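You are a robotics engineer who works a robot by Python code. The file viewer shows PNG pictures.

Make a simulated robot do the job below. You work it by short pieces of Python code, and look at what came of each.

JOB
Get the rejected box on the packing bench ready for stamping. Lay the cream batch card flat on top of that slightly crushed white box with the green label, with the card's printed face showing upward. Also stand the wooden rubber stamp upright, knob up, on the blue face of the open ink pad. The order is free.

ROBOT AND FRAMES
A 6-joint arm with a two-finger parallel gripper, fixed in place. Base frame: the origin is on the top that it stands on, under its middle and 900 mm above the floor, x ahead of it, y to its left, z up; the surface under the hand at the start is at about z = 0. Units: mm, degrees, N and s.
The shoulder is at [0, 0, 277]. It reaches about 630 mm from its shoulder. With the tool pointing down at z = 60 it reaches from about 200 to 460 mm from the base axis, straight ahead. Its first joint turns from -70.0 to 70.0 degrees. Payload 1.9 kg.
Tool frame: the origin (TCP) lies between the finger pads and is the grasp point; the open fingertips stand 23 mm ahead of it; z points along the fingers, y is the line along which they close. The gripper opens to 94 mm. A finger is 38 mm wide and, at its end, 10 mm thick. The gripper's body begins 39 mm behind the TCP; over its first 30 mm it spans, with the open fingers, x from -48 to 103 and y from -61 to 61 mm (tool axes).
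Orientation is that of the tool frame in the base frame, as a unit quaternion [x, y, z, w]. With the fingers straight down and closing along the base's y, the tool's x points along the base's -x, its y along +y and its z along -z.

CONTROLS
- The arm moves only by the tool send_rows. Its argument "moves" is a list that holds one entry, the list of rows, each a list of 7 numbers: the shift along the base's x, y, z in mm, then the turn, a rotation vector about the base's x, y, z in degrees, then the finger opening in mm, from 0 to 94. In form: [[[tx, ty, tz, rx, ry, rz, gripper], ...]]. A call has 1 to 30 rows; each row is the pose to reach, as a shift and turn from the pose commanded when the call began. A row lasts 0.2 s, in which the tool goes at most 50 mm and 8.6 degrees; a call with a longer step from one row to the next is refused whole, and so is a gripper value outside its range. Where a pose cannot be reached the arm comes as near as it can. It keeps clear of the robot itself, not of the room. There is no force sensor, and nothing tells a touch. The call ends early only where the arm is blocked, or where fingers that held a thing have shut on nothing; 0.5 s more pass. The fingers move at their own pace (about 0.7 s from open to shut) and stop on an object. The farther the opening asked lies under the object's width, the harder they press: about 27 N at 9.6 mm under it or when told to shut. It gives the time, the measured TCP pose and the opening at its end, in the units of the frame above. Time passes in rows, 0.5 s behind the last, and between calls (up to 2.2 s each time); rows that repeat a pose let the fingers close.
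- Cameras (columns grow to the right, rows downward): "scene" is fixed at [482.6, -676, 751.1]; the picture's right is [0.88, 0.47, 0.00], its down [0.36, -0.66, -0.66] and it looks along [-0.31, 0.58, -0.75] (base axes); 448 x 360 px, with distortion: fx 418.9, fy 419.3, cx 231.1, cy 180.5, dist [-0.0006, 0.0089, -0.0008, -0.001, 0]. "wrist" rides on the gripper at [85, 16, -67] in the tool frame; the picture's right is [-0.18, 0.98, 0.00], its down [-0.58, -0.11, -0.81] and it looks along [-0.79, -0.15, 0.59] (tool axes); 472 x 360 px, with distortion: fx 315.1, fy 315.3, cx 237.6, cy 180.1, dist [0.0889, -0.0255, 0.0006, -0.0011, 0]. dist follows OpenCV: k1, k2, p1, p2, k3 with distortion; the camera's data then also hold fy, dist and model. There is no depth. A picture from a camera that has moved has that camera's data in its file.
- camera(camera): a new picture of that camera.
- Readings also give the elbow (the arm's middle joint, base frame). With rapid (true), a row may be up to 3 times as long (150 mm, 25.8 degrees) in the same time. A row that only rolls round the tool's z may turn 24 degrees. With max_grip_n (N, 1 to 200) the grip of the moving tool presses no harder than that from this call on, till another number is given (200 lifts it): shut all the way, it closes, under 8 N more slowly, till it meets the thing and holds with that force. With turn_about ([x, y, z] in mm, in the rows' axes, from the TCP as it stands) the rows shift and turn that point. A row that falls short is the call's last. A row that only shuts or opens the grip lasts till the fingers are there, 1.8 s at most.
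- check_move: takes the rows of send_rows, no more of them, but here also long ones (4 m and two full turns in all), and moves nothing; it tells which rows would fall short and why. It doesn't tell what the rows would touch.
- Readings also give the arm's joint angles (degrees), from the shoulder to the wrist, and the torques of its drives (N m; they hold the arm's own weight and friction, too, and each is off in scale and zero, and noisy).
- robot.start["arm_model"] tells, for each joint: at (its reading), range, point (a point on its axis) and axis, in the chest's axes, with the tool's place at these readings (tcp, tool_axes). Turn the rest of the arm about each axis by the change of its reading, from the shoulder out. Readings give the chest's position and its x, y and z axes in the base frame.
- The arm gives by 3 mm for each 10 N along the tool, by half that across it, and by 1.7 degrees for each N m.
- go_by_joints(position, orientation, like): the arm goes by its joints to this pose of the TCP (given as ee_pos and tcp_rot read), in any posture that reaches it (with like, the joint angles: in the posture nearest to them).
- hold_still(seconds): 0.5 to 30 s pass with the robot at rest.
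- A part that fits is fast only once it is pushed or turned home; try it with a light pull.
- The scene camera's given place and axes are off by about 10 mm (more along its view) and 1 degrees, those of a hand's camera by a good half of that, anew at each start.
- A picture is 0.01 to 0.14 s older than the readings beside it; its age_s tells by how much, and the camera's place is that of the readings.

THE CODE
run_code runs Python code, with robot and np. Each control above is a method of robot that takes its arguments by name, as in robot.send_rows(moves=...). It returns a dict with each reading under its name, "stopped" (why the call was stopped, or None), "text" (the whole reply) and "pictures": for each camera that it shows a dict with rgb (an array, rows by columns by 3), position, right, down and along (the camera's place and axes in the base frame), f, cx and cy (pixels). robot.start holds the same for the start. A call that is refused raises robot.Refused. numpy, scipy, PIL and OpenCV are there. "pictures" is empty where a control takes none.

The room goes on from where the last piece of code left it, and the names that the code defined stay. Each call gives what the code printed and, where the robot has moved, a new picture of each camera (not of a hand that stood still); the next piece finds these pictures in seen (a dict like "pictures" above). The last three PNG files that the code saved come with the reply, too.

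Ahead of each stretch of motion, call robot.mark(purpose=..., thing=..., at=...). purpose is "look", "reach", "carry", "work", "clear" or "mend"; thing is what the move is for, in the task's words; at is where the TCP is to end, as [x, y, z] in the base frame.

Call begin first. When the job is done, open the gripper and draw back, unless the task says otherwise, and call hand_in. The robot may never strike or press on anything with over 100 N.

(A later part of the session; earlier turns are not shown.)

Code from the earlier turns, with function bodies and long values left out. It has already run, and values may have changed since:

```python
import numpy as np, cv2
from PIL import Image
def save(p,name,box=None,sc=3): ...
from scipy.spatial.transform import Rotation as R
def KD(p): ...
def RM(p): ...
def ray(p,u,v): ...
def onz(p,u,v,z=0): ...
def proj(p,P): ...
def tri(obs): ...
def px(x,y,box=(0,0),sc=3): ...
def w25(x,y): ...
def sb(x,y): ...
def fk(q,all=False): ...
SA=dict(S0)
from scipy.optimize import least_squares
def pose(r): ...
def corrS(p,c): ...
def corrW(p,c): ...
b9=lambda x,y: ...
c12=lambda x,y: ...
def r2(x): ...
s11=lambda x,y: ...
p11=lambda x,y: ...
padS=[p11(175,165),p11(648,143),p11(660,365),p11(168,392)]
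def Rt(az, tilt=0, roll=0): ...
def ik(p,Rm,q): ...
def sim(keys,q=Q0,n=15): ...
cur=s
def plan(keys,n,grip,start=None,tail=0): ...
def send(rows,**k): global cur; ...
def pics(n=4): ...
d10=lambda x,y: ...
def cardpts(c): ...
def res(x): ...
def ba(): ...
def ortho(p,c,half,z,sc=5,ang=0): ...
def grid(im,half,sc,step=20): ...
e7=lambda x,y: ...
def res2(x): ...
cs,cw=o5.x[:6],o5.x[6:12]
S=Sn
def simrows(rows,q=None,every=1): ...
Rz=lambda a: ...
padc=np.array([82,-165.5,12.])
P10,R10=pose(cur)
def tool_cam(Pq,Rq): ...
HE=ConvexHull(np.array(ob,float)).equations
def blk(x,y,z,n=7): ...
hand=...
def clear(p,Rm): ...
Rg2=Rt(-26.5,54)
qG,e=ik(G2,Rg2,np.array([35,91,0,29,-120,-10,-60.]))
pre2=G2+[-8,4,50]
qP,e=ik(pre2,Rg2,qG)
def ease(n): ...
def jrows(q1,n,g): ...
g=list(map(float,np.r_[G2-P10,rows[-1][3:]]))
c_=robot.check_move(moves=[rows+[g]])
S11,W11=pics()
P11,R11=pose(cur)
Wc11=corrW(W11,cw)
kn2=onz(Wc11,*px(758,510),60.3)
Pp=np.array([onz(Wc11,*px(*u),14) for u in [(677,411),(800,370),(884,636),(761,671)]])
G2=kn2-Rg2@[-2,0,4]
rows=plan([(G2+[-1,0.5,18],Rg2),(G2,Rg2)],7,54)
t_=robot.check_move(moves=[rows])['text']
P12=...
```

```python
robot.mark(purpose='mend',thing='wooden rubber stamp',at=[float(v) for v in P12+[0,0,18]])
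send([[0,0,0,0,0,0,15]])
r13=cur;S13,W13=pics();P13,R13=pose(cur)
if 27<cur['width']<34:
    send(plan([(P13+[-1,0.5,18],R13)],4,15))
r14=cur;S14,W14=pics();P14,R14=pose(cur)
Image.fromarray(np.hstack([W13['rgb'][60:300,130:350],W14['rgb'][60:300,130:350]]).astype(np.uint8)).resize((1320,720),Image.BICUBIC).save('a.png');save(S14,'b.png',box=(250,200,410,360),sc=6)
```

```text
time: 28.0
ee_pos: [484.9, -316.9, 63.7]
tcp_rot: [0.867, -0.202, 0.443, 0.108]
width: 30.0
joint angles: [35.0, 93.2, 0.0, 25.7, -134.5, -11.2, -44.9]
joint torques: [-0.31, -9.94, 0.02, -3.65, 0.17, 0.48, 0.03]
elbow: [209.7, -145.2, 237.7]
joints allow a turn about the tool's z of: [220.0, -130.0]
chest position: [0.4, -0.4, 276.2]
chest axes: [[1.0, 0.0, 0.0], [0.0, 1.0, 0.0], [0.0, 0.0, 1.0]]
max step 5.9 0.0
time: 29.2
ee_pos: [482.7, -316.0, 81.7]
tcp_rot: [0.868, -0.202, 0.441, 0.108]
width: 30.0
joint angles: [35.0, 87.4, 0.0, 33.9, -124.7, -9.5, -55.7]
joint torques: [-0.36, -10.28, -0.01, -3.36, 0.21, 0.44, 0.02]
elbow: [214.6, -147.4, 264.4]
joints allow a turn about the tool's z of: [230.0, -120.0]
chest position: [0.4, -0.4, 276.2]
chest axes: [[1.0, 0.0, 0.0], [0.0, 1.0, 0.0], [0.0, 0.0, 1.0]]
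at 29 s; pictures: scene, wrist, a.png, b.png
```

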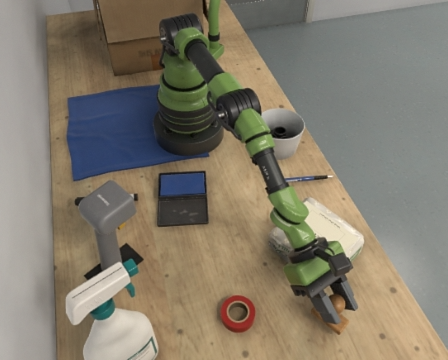

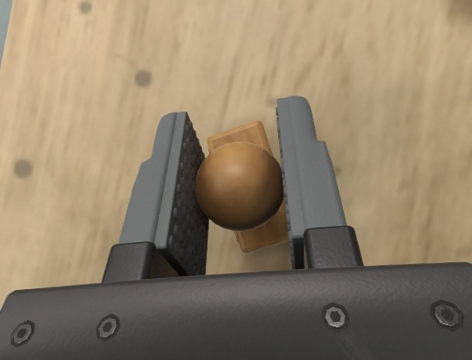

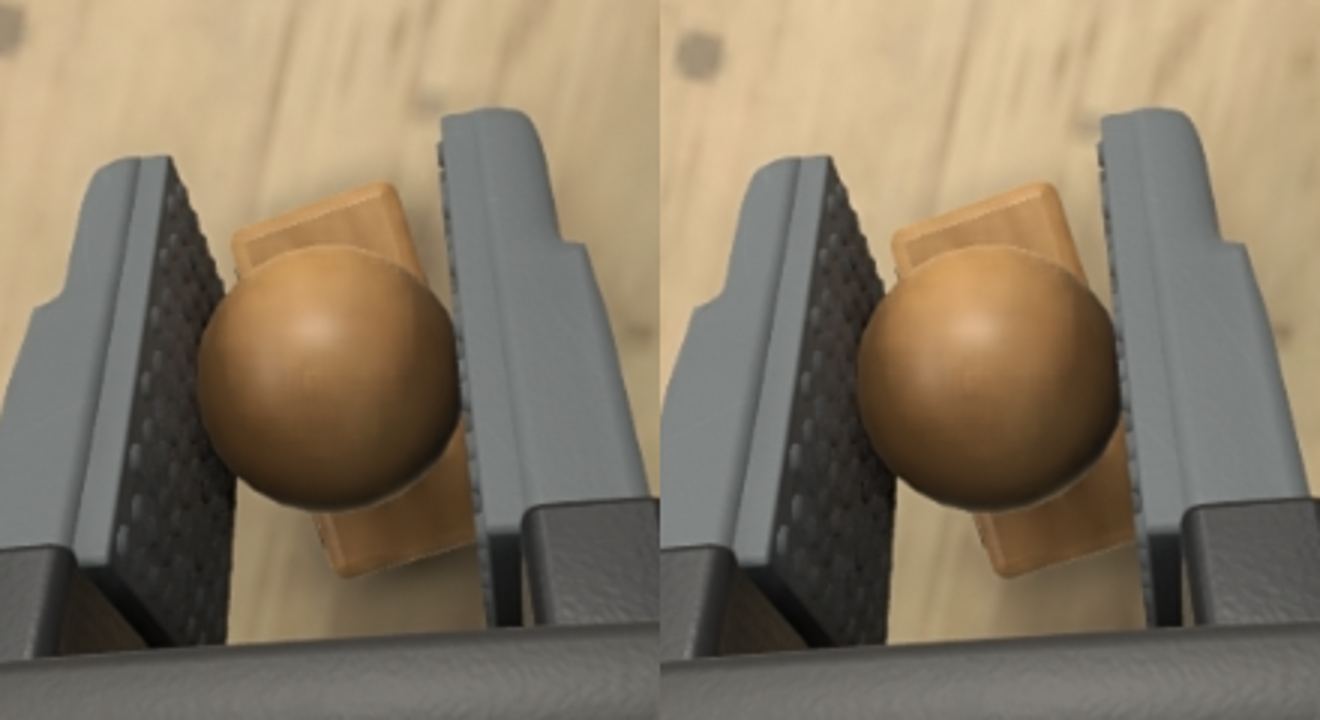

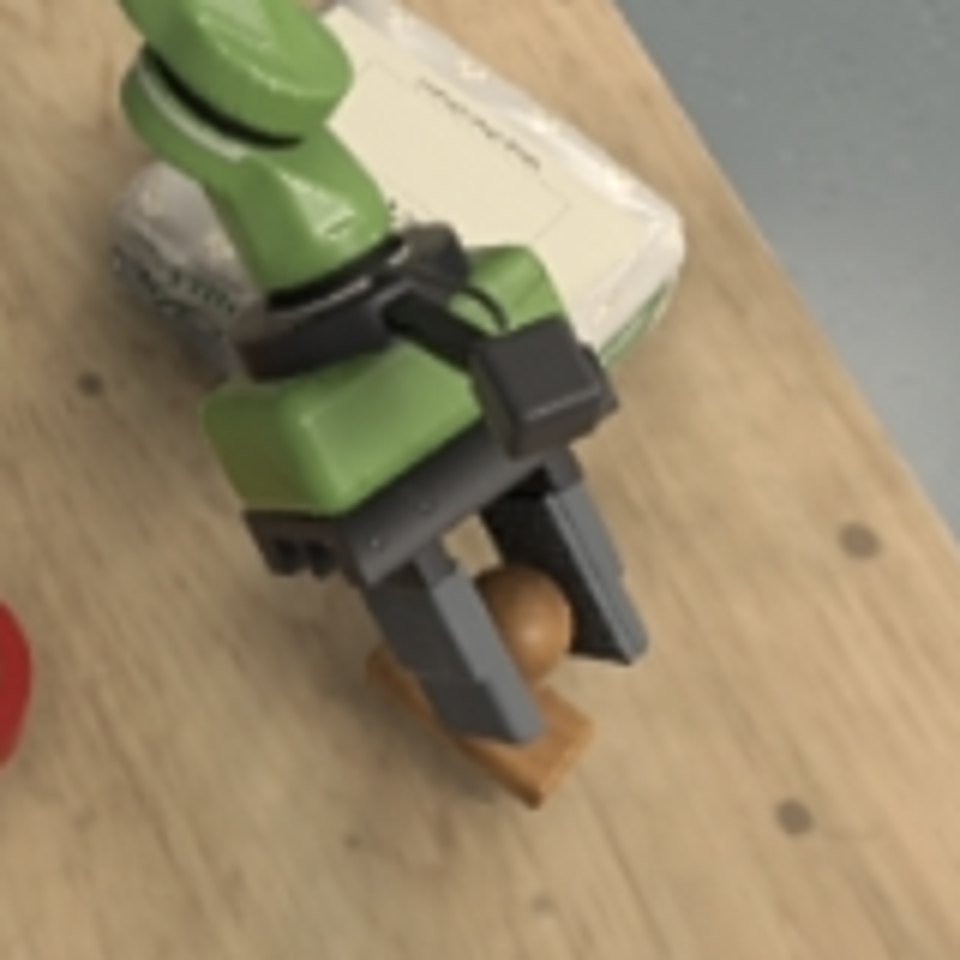

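```python
az0=np.degrees(np.arctan2(R13[1,2],R13[0,2]));tl0=np.degrees(np.arccos(-R13[2,2]));print(az0,tl0)
off=np.array([485.8,-317.2,0])-P13;dyaw=-147.7+14.9
Tp=padc-Rz(dyaw)@off;print(Tp)
def fs(x):
    p,Rm=fk(np.array([34.3,x[0],0,x[1],-100,0,-80]));return [p[2]-112,np.degrees(np.arccos(-Rm[2,2]))-tl0+.4]
xs=least_squares(fs,[76,50]).x;ps,Rsg=fk(np.array([34.3,xs[0],0,xs[1],-100,0,-80]));azs=np.degrees(np.arctan2(Rsg[1,2],Rsg[0,2]));print(ps,azs)
ky=lambda p,az:(np.array(p,float),Rz(az-az0)@R13)
rows=plan([ky([478,-317.5,104],az0-2),ky(ps,azs),ky([446,-320,119],-46),ky([385,-309,123],-68),ky([250,-258,124],-113),ky(Tp+[16,-8,40],az0+dyaw+6),ky(Tp+[0,0,24],az0+dyaw)],28,15)
simrows(rows);print(robot.check_move(moves=[rows])['text'])
stp=(blk((-31,31),(-15,15),(0,17),3)@Rz(-14.9).T+off)@R13
print([round(float((((np.vstack([stp,hand]))@(R.from_rotvec(np.radians(r[3:6])).as_matrix()@R14).T+P14+r[:3])@HE[:,:3].T+HE[:,3]).max(1).min())) for r in rows])
```

```text
-26.816225025928553 54.243427643783185
[  82.8 -165.    75.7]
[ 470.6 -320.9  112. ] -34.29986642406568
max step 25.4 6.9
0 [ 481.9 -316.2   88.2] [  35.1   84.6    0.    38.5 -114.4   -8.1  -66.6] 0.0 lowest 59.0
1 [ 480.4 -316.6   96.3] [  35.1   82.4    0.    41.4 -110.2   -7.2  -70.9] 0.0 lowest 67.0
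2 [ 477.7 -317.6  104.6] [  35.    79.9    0.    44.7 -103.1   -5.7  -78.1] 0.0 lowest 75.0
3 [ 472.4 -320.6  110.9] [  34.5   77.6    0.    48.3  -78.4   -1.3 -102.3] 0.0 lowest 82.0
4 [ 463.  -320.8  115.3] [  33.6   74.6    0.    54.3 -129.4    5.7  -51.1] 0.0 lowest 86.0
5 [ 448.9 -320.2  118.6] [  32.5   71.5    0.    61.  -124.8   13.4  -54.8] 0.0 lowest 89.0
6 [ 432.  -318.6  120.5] [  31.5   68.7    0.    67.4 -123.    21.   -55.1] 0.0 lowest 91.0
7 [ 412.7 -315.2  121.9] [  30.4   66.2    0.    73.4 -121.1   28.4  -54.7] 0.0 lowest 93.0
8 [ 393.  -310.9  122.8] [  29.2   64.1    0.    78.5 -118.5   35.2  -54.4] 0.0 lowest 94.0
9 [ 373.5 -306.1  123.2] [  28.2   62.6    0.    82.7 -115.5   41.2  -54. ] 0.0 lowest 94.0
10 [ 354.2 -300.4  123.4] [  27.2   61.3    0.    86.2 -112.4   46.5  -53.4] 0.0 lowest 94.0
11 [ 334.9 -293.8  123.6] [  26.2   60.2    0.    89.4 -109.1   51.4  -52.6] 0.0 lowest 94.0
12 [ 315.5 -286.3  123.8] [  25.3   59.2    0.    92.2 -105.5   55.9  -51.7] 0.0 lowest 94.0
13 [ 295.9 -278.3  123.9] [  24.6   58.3    0.    94.7 -101.9   59.9  -50.5] 0.0 lowest 95.0
14 [ 276.3 -269.7  124. ] [ 24.1  57.5   0.   97.2 -98.1  63.4 -49.1] 0.0 lowest 95.0
15 [ 256.4 -260.9  124. ] [ 23.8  56.7   0.   99.5 -94.4  66.3 -47.5] 0.0 lowest 95.0
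16 [ 236.  -251.4  124. ] [ 23.7  55.8   0.  102.6 -91.2  68.3 -44.9] 0.0 lowest 95.0
17 [ 214.7 -240.2  123.7] [ 23.6  54.8   0.  106.4 -88.3  69.5 -41.6] 0.0 lowest 94.0
18 [ 192.9 -227.9  123.1] [ 23.6  53.8   0.  110.4 -85.2  69.9 -37.8] 0.0 lowest 94.0
19 [ 171.  -215.   122.3] [ 23.8  52.9   0.  114.4 -81.9  69.7 -33.6] 0.0 lowest 93.0
20 [ 149.8 -202.2  121.1] [ 24.2  52.3   0.  118.3 -78.6  68.8 -29.5] 0.0 lowest 92.0
21 [ 130.6 -190.8  119.5] [ 24.8  52.    0.  121.7 -75.5  67.5 -25.6] 0.0 lowest 90.0
22 [ 114.8 -181.7  117.9] [ 25.7  51.9   0.  124.3 -72.9  66.1 -22.4] 0.0 lowest 89.0
23 [ 102.6 -175.   116.3] [ 26.7  52.1   0.  126.1 -70.9  64.8 -20. ] 0.0 lowest 87.0
24 [  94.1 -170.6  113.3] [ 27.7  52.6   0.  127.1 -69.5  63.7 -18.1] 0.0 lowest 84.0
25 [  88.7 -167.9  107.3] [ 28.4  54.    0.  127.3 -68.7  62.5 -16.2] 0.0 lowest 78.0
26 [  85.2 -166.2  102.7] [ 28.9  55.1   0.  127.3 -68.3  61.7 -14.9] 0.0 lowest 73.0
27 [  82.8 -165.    99.7] [ 29.3  55.8   0.  127.3 -67.9  61.1 -14. ] 0.0 lowest 70.0
every row is in reach
[23, 26, 26, 29, 28, 28, 28, 29, 29, 29, 29, 28, 27, 26, 29, 47, 62, 65, 69, 85, 102, 119, 134, 145, 152, 155, 157, 158]
at 29 s; pictures: scene, wrist
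```

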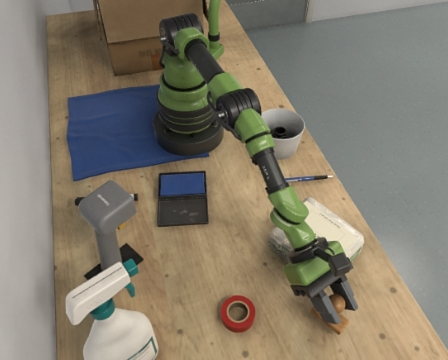

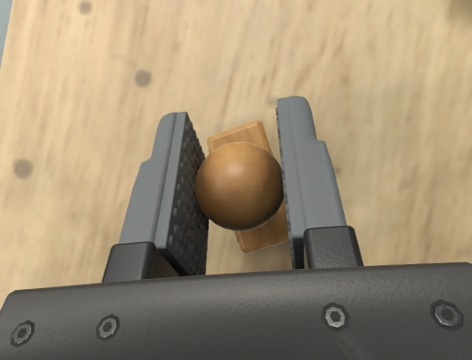

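```python
robot.mark(purpose='carry',thing='wooden rubber stamp',at=[float(v) for v in Tp])
send(rows)
r15=cur;S15,W15=pics();P15,R15=pose(cur)
print(np.degrees(R.from_matrix(R15@(Rz(dyaw)@R13).T).as_rotvec()))
save(W15,'a.png',sc=3);save(S15,'b.png',box=(135,110,255,230),sc=8)
```

```text
time: 35.2
ee_pos: [84.1, -165.2, 100.4]
tcp_rot: [-0.16, 0.875, -0.083, -0.45]
width: 30.1
joint angles: [29.0, 56.1, 0.0, 126.9, -68.1, 61.6, -13.7]
joint torques: [0.1, -4.94, -0.03, 0.33, 0.15, 0.56, 0.09]
elbow: [199.2, -106.2, 400.8]
joints allow a turn about the tool's z of: [180.0, -150.0]
chest position: [0.4, -0.4, 276.2]
chest axes: [[1.0, 0.0, 0.0], [0.0, 1.0, 0.0], [0.0, 0.0, 1.0]]
[-0.6 -0.   0. ]
at 35 s; pictures: scene, wrist, a.png, b.png
```

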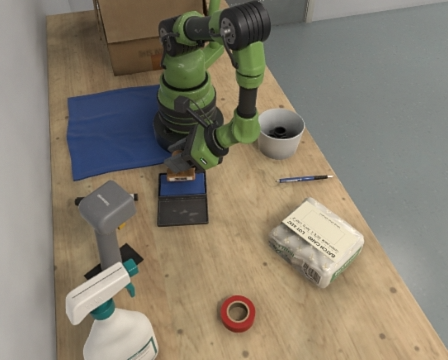

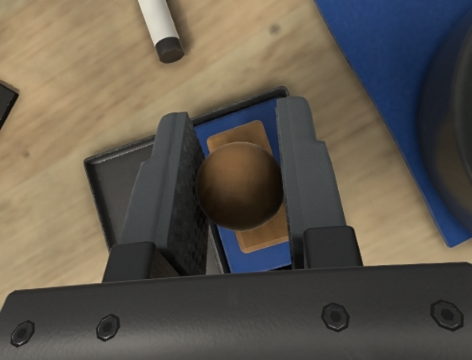

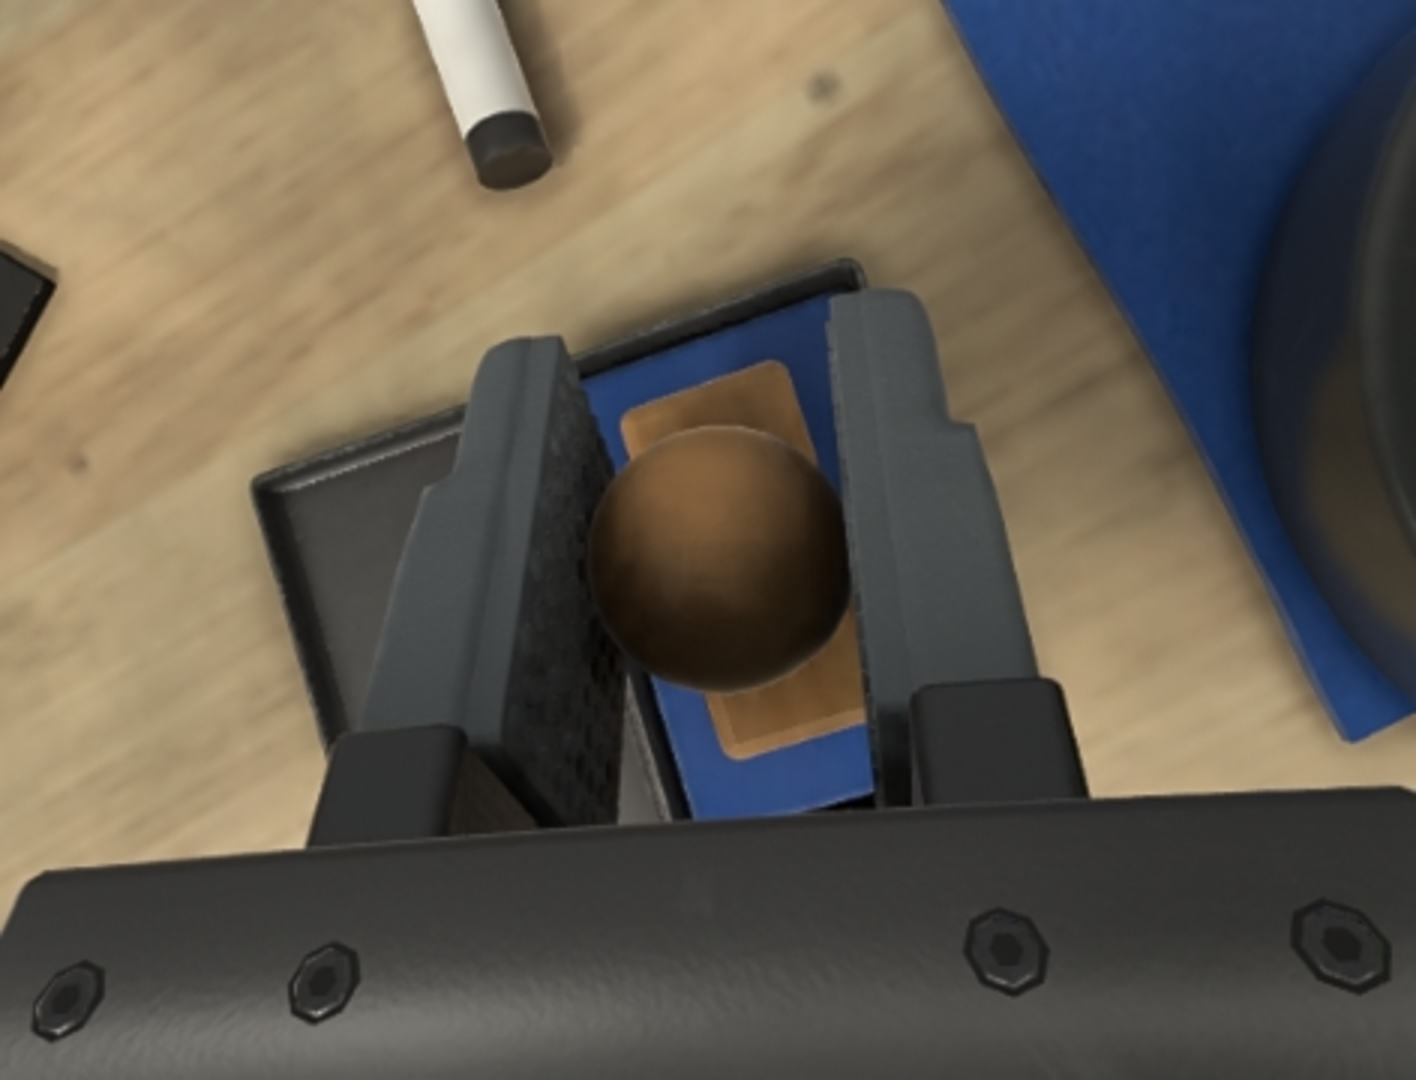

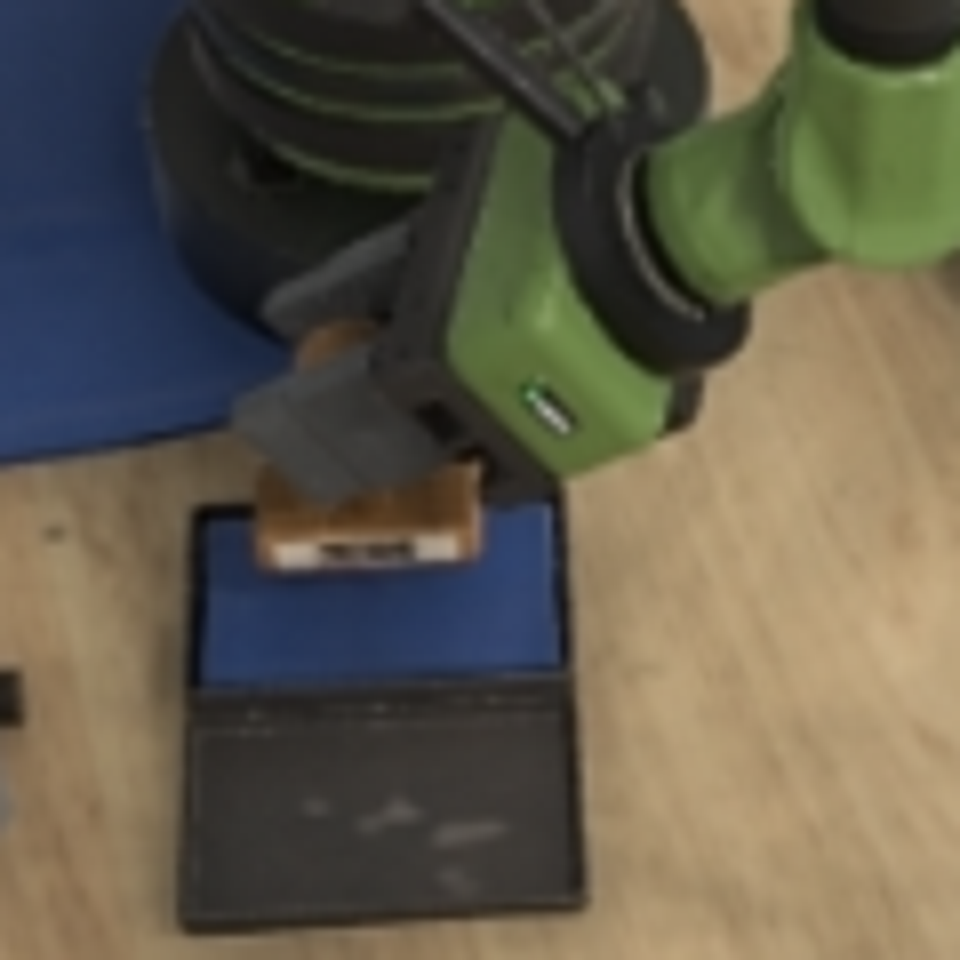

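```python
Wc=corrW(W15,cw);f8=lambda x,y:px(x,y,(135,110),8)
for n,a,b in [('knot',(822,88),f8(55,532)),('cloth',(1350,743),b9(623,779)),('stand',(56,283),px(431,777)),('tray corner',(857,256),p11(152,146)),('lid corner',(250,480),p11(137,718))]:
    print(n,tri([(Wc,*px(*a)),(S,*b)]))
u_=np.array([np.cos(np.radians(32.3)),np.sin(np.radians(32.3)),0]);v_=np.array([-u_[1],u_[0],0]);uv=lambda X:np.array([(X-padc)@u_,(X-padc)@v_])
for z in (6,9,12,15,18):
    print(z,'W',[uv(onz(Wc,*px(*a),z)) for a in [(590,377),(825,295),(655,690),(692,818),(800,813),(870,794)]],'S',[uv(onz(S,*b,z)) for b in padS])
print('stamp',uv(P15+R15@R13.T@off),(P15+R15@R13.T@off)[2])
print('stamp corners',[tri([(Wc,*px(*a)),(S,*f8(*b))]) for a,b in [((620,410),(256,522)),((733,763),(482,512))]])
save(W15,'a.png',box=(170,70,320,290),sc=5)
```

```text
knot (array([ -20.4, -182.5,   -1.6]), [1.7, 1.7])
cloth (array([ 88.7, -51.4,   4. ]), [1.5, 1.5])
stand (array([  80.8, -358.5,  -22.7]), [20.9, 20.9])
tray corner (array([  17.8, -164.9,   13.4]), [1.5, 1.5])
lid corner (array([  95.1, -286.3,    6.9]), [0.9, 0.9])
6 W [array([-49.5, -27.3]), array([-49.1,  26.5]), array([ 20.1, -34.3]), array([ 48.5, -34.7]), array([ 53.6, -12.1]), array([53.7,  3.2])] S [array([-51.4,  36.4]), array([50.2, 35.9]), array([ 50.4, -26.5]), array([-50.9, -26.6])]
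9 W [array([-48.7, -26.7]), array([-48.3,  26.3]), array([ 19.9, -33.5]), array([ 47.8, -34. ]), array([ 52.9, -11.7]), array([53. ,  3.4])] S [array([-50.9,  33.7]), array([50.2, 33.1]), array([ 50.4, -28.9]), array([-50.5, -29.1])]
12 W [array([-47.9, -26. ]), array([-47.5,  26.2]), array([ 19.7, -32.8]), array([ 47.1, -33.2]), array([ 52.2, -11.3]), array([52.3,  3.6])] S [array([-50.5,  30.9]), array([50.3, 30.4]), array([ 50.4, -31.4]), array([-50.1, -31.6])]
15 W [array([-47.1, -25.4]), array([-46.7,  26. ]), array([ 19.4, -32.1]), array([ 46.5, -32.5]), array([ 51.4, -10.8]), array([51.5,  3.8])] S [array([-50.1,  28.2]), array([50.3, 27.7]), array([ 50.4, -33.9]), array([-49.7, -34.1])]
18 W [array([-46.3, -24.8]), array([-45.9,  25.9]), array([ 19.2, -31.3]), array([ 45.8, -31.7]), array([ 50.7, -10.4]), array([50.8,  3.9])] S [array([-49.7,  25.5]), array([50.3, 25. ]), array([ 50.4, -36.4]), array([-49.3, -36.6])]
stamp [ 0.6 -1.4] 36.70790337727459
stamp corners [(array([  63.8, -192.5,   58.2]), [0.9, 0.9]), (array([ 115.1, -159.8,   57.6]), [0.2, 0.2])]
at 35 s; pictures: a.png
```

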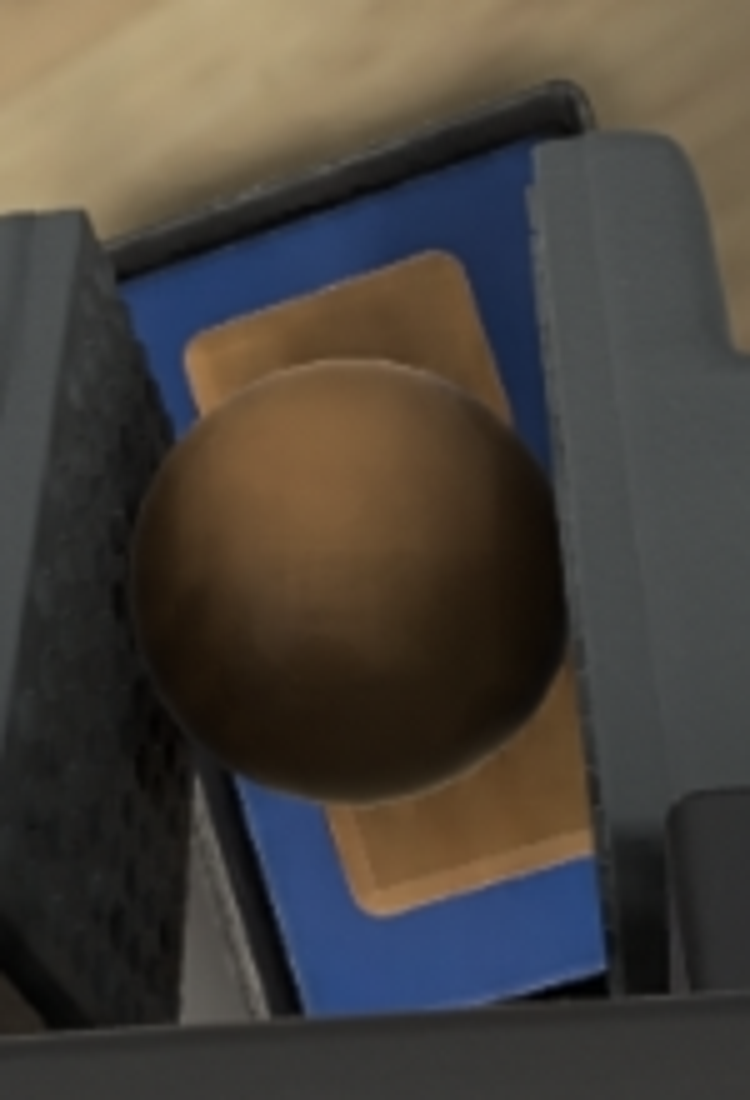

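```python
robot.mark(purpose='carry',thing='wooden rubber stamp',at=[85,-165,76])
send(plan([(P15+[1,0,-24],R.from_rotvec(np.radians([.4,0,0])).as_matrix()@R15)],5,15))
r16=cur;S16,W16=pics();P16,R16=pose(cur)
save(W16,'a.png',sc=3);save(S16,'b.png',box=(145,150,225,230),sc=11)
bt=(np.array([[x,y,z] for z in(0,19) for x in(-30,30) for y in(14,)])@Rz(-14.9).T+off)@R13@R16.T+P16
print((proj(S,bt)-[145,150]+.5)*11)
```

```text
max step 6.3 0.1
time: 36.4
ee_pos: [86.0, -165.3, 77.5]
tcp_rot: [-0.164, 0.875, -0.079, -0.449]
width: 30.1
joint angles: [28.8, 61.5, 0.0, 124.1, -68.4, 59.4, -11.3]
joint torques: [-0.65, -3.91, -0.02, -0.38, 0.16, -0.11, 0.09]
elbow: [211.7, -115.4, 379.1]
joints allow a turn about the tool's z of: [180.0, -160.0]
chest position: [0.4, -0.4, 276.2]
chest axes: [[1.0, 0.0, 0.0], [0.0, 1.0, 0.0], [0.0, 0.0, 1.0]]
[[571.4 416.5]
 [280.5 432.8]
 [566.8 356.4]
 [271.5 372.7]]
at 36 s; pictures: scene, wrist, a.png, b.png
```

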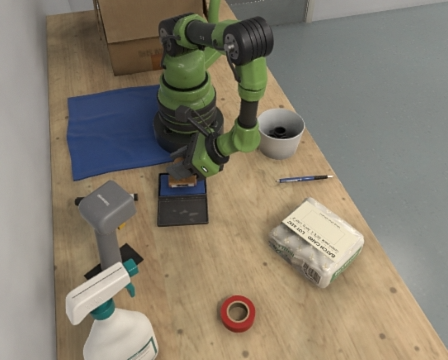

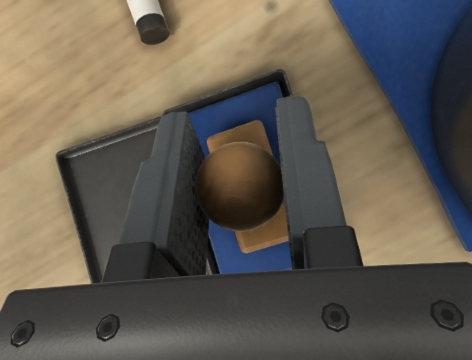

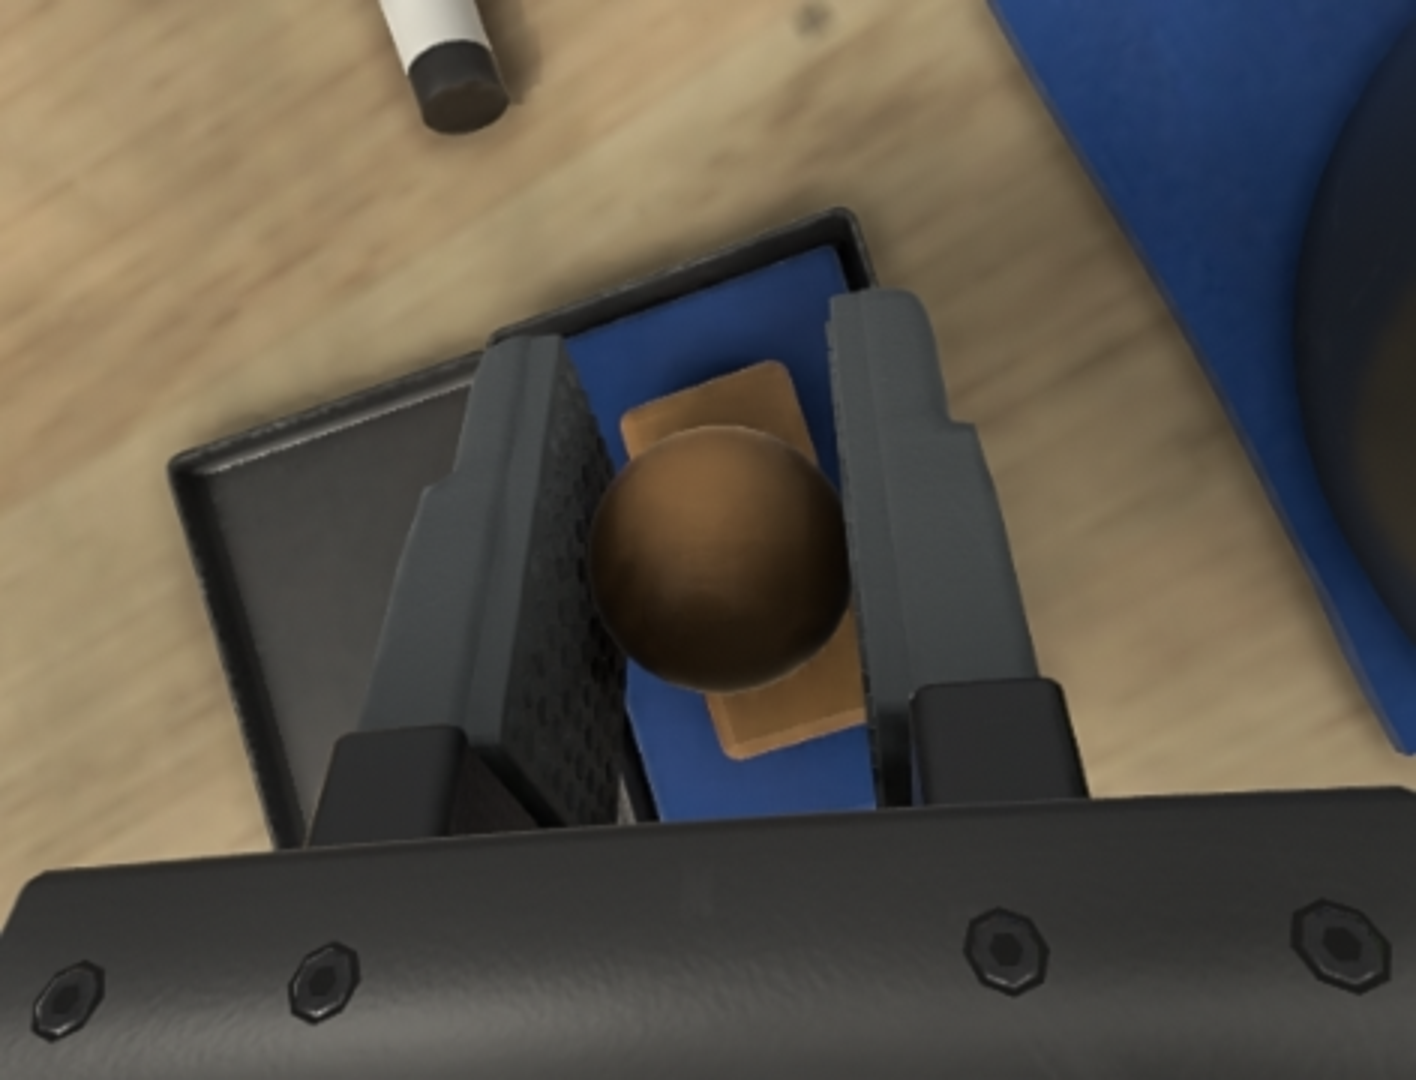

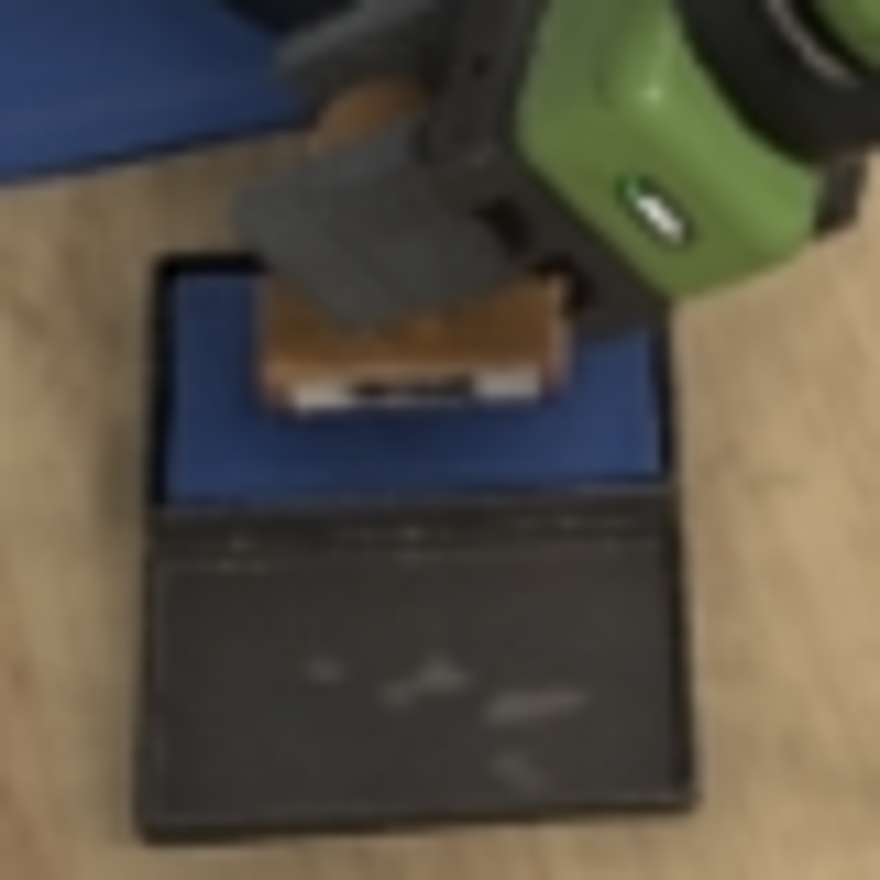

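```python
Wd=corrW(W16,cw)
print('blue corner',tri([(Wd,*px(834,243)),(S,*padS[0])]),'knot',tri([(Wd,*px(812,17)),(S,*f8(55,532))]),'tray',tri([(Wd,*px(848,204)),(S,*p11(152,146))]))
B=P16+R16@R13.T@off;print('stamp bottom',B,uv(B),'tilt',np.degrees(np.arccos((R16@R13.T)[2,2])))
```

```text
blue corner (array([  25.3, -167.2,   13.6]), [1.5, 1.5]) knot (array([ -19.8, -183.5,   -0.4]), [1.6, 1.6]) tray (array([  18.9, -166.3,   15.3]), [1.4, 1.4])
stamp bottom [  85.2 -165.7   13.8] [ 2.6 -1.9] tilt 0.04234618948804723
at 36 s; pictures: none, as the robot has not moved
```

```python
E=P16+np.array([62,8,92.])
robot.mark(purpose='clear',thing='wooden rubber stamp',at=[float(v) for v in E])
rows=[[0,0,0,0,0,0,66]]+plan([(P16+[20,7,38],R16),(E,R16)],7,(66,80))
t_=robot.check_move(moves=[rows])['text'];print(t_)
if t_.startswith('every'):
    send(rows)
    r17=cur;S17,W17=pics();P17,R17=pose(cur)
    save(W17,'a.png',sc=2.5);save(S17,'b.png',box=(140,140,380,300),sc=5);
    Image.fromarray(np.hstack([SA['rgb'],S17['rgb']]).astype(np.uint8)).resize((1568,630),Image.BICUBIC).save('c.png')
```

```text
max step 21.0 0.0
every row is in reach
time: 38.9
ee_pos: [147.7, -158.3, 168.7]
tcp_rot: [-0.163, 0.876, -0.078, -0.448]
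width: 80.1
joint angles: [21.9, 43.9, 0.0, 113.6, -59.6, 85.2, -41.1]
joint torques: [-0.58, -5.79, 0.01, -1.18, -0.31, 0.53, 0.02]
elbow: [183.3, -72.4, 447.4]
joints allow a turn about the tool's z of: [210.0, -130.0]
chest position: [0.4, -0.4, 276.2]
chest axes: [[1.0, 0.0, 0.0], [0.0, 1.0, 0.0], [0.0, 0.0, 1.0]]
at 39 s; pictures: scene, wrist, a.png, b.png, c.png
```

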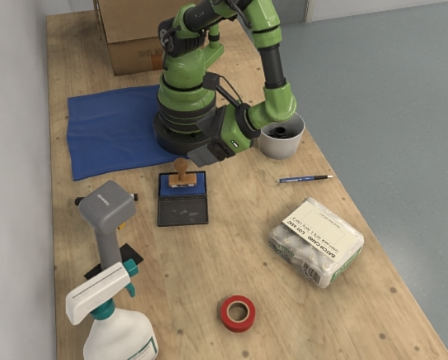

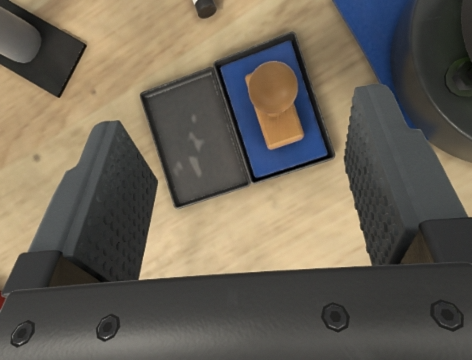

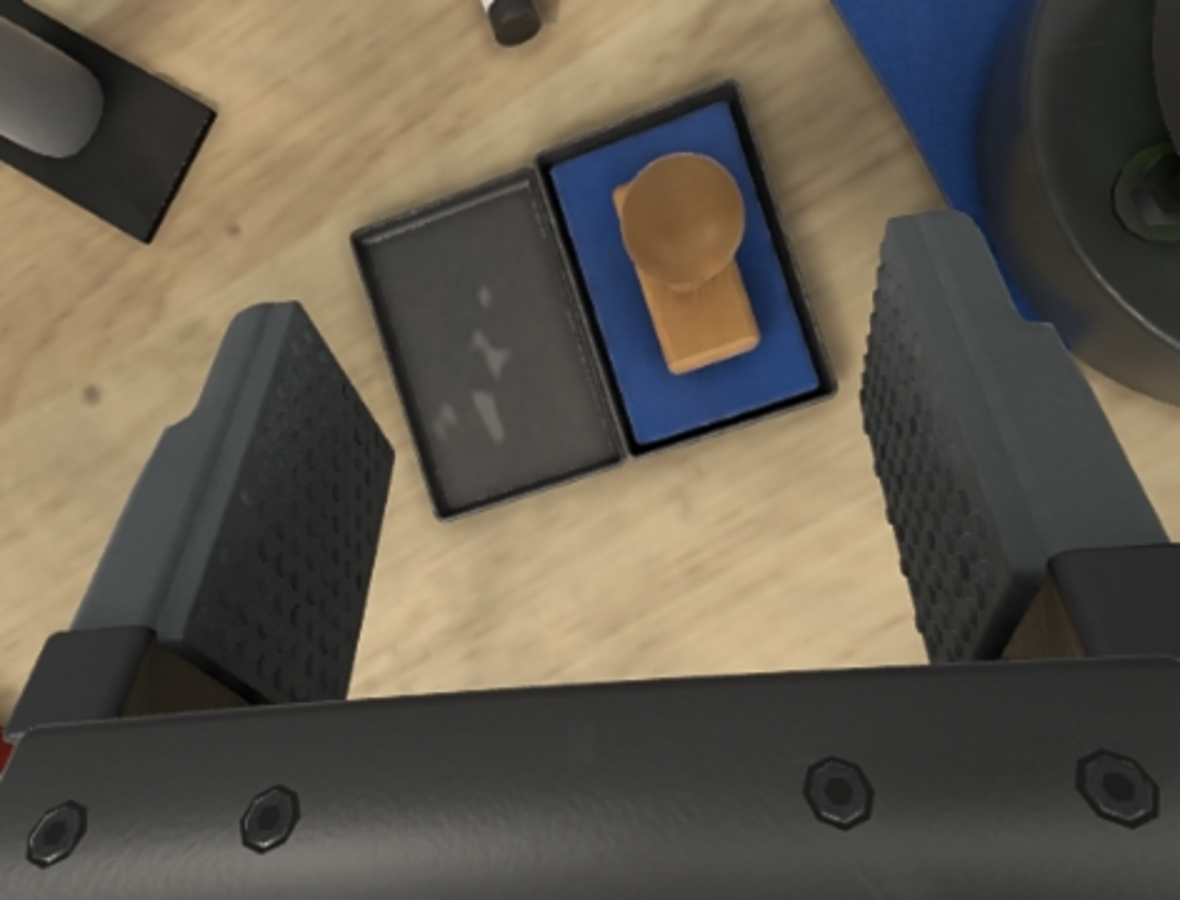

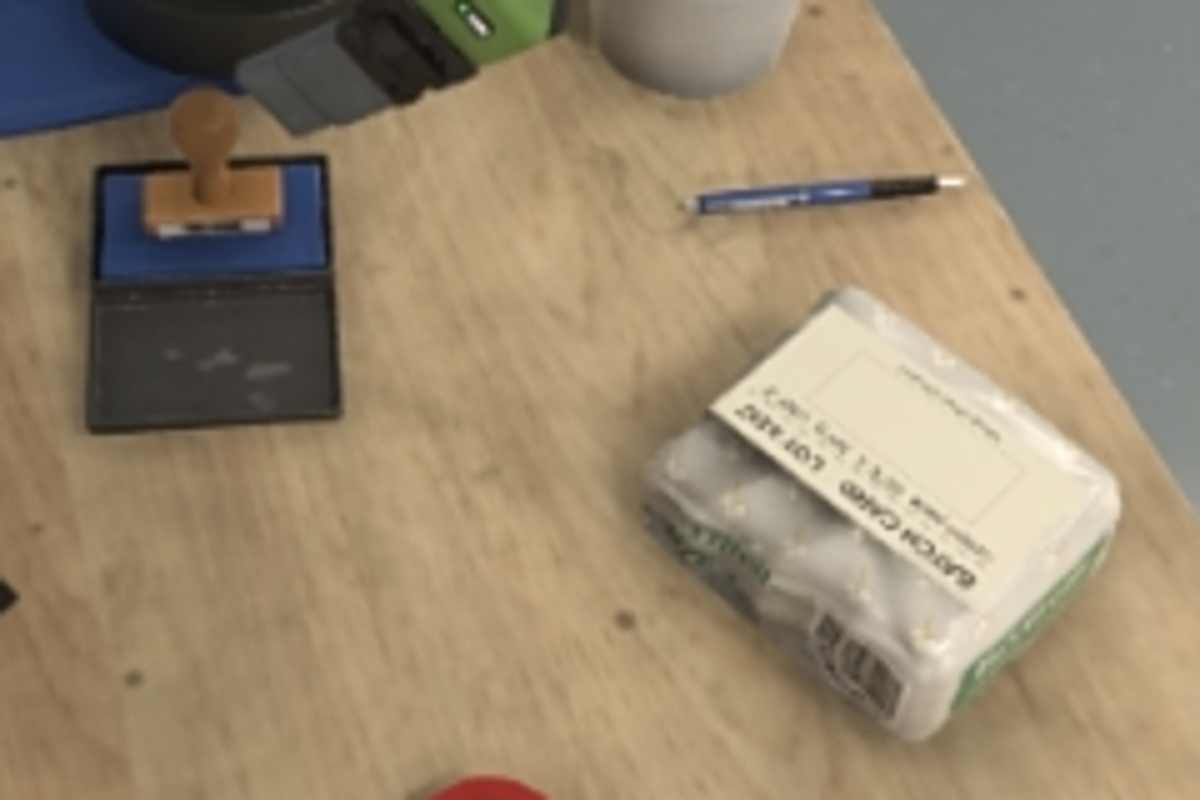

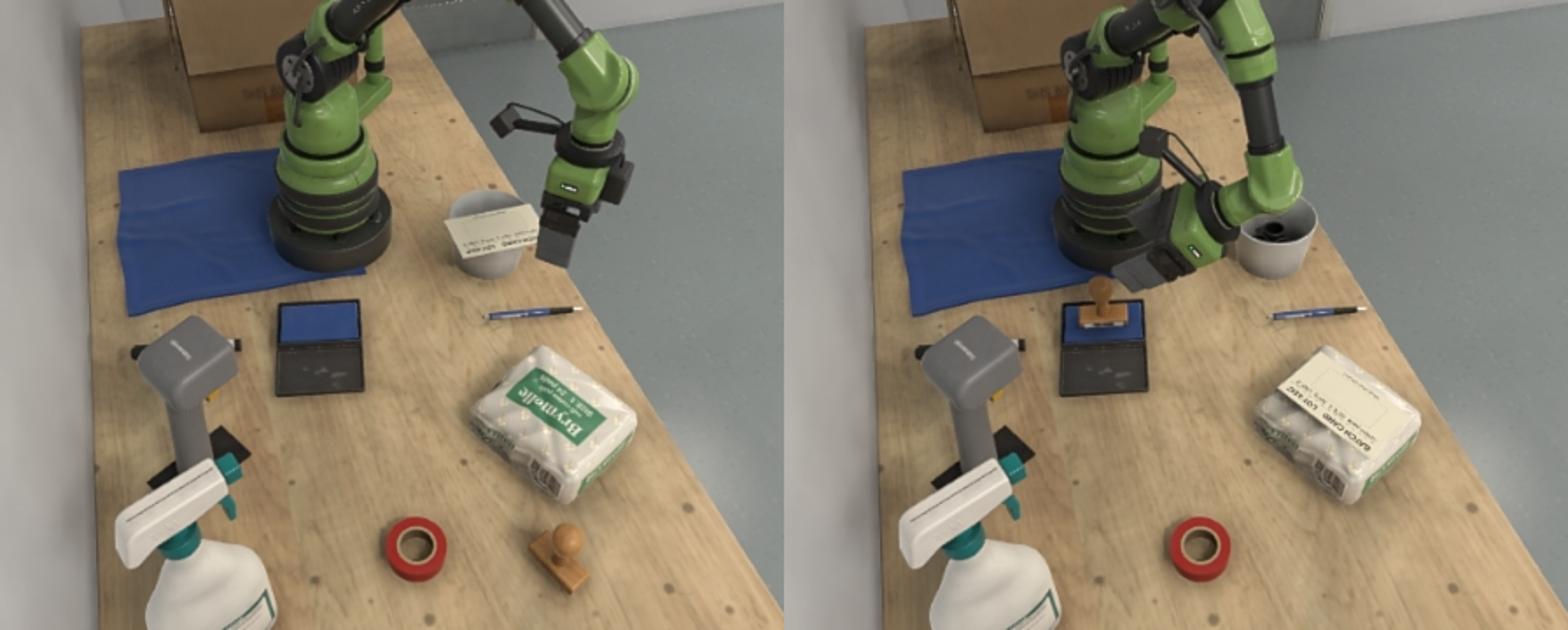

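Request:
hand_in()

```text
Handed in.
```

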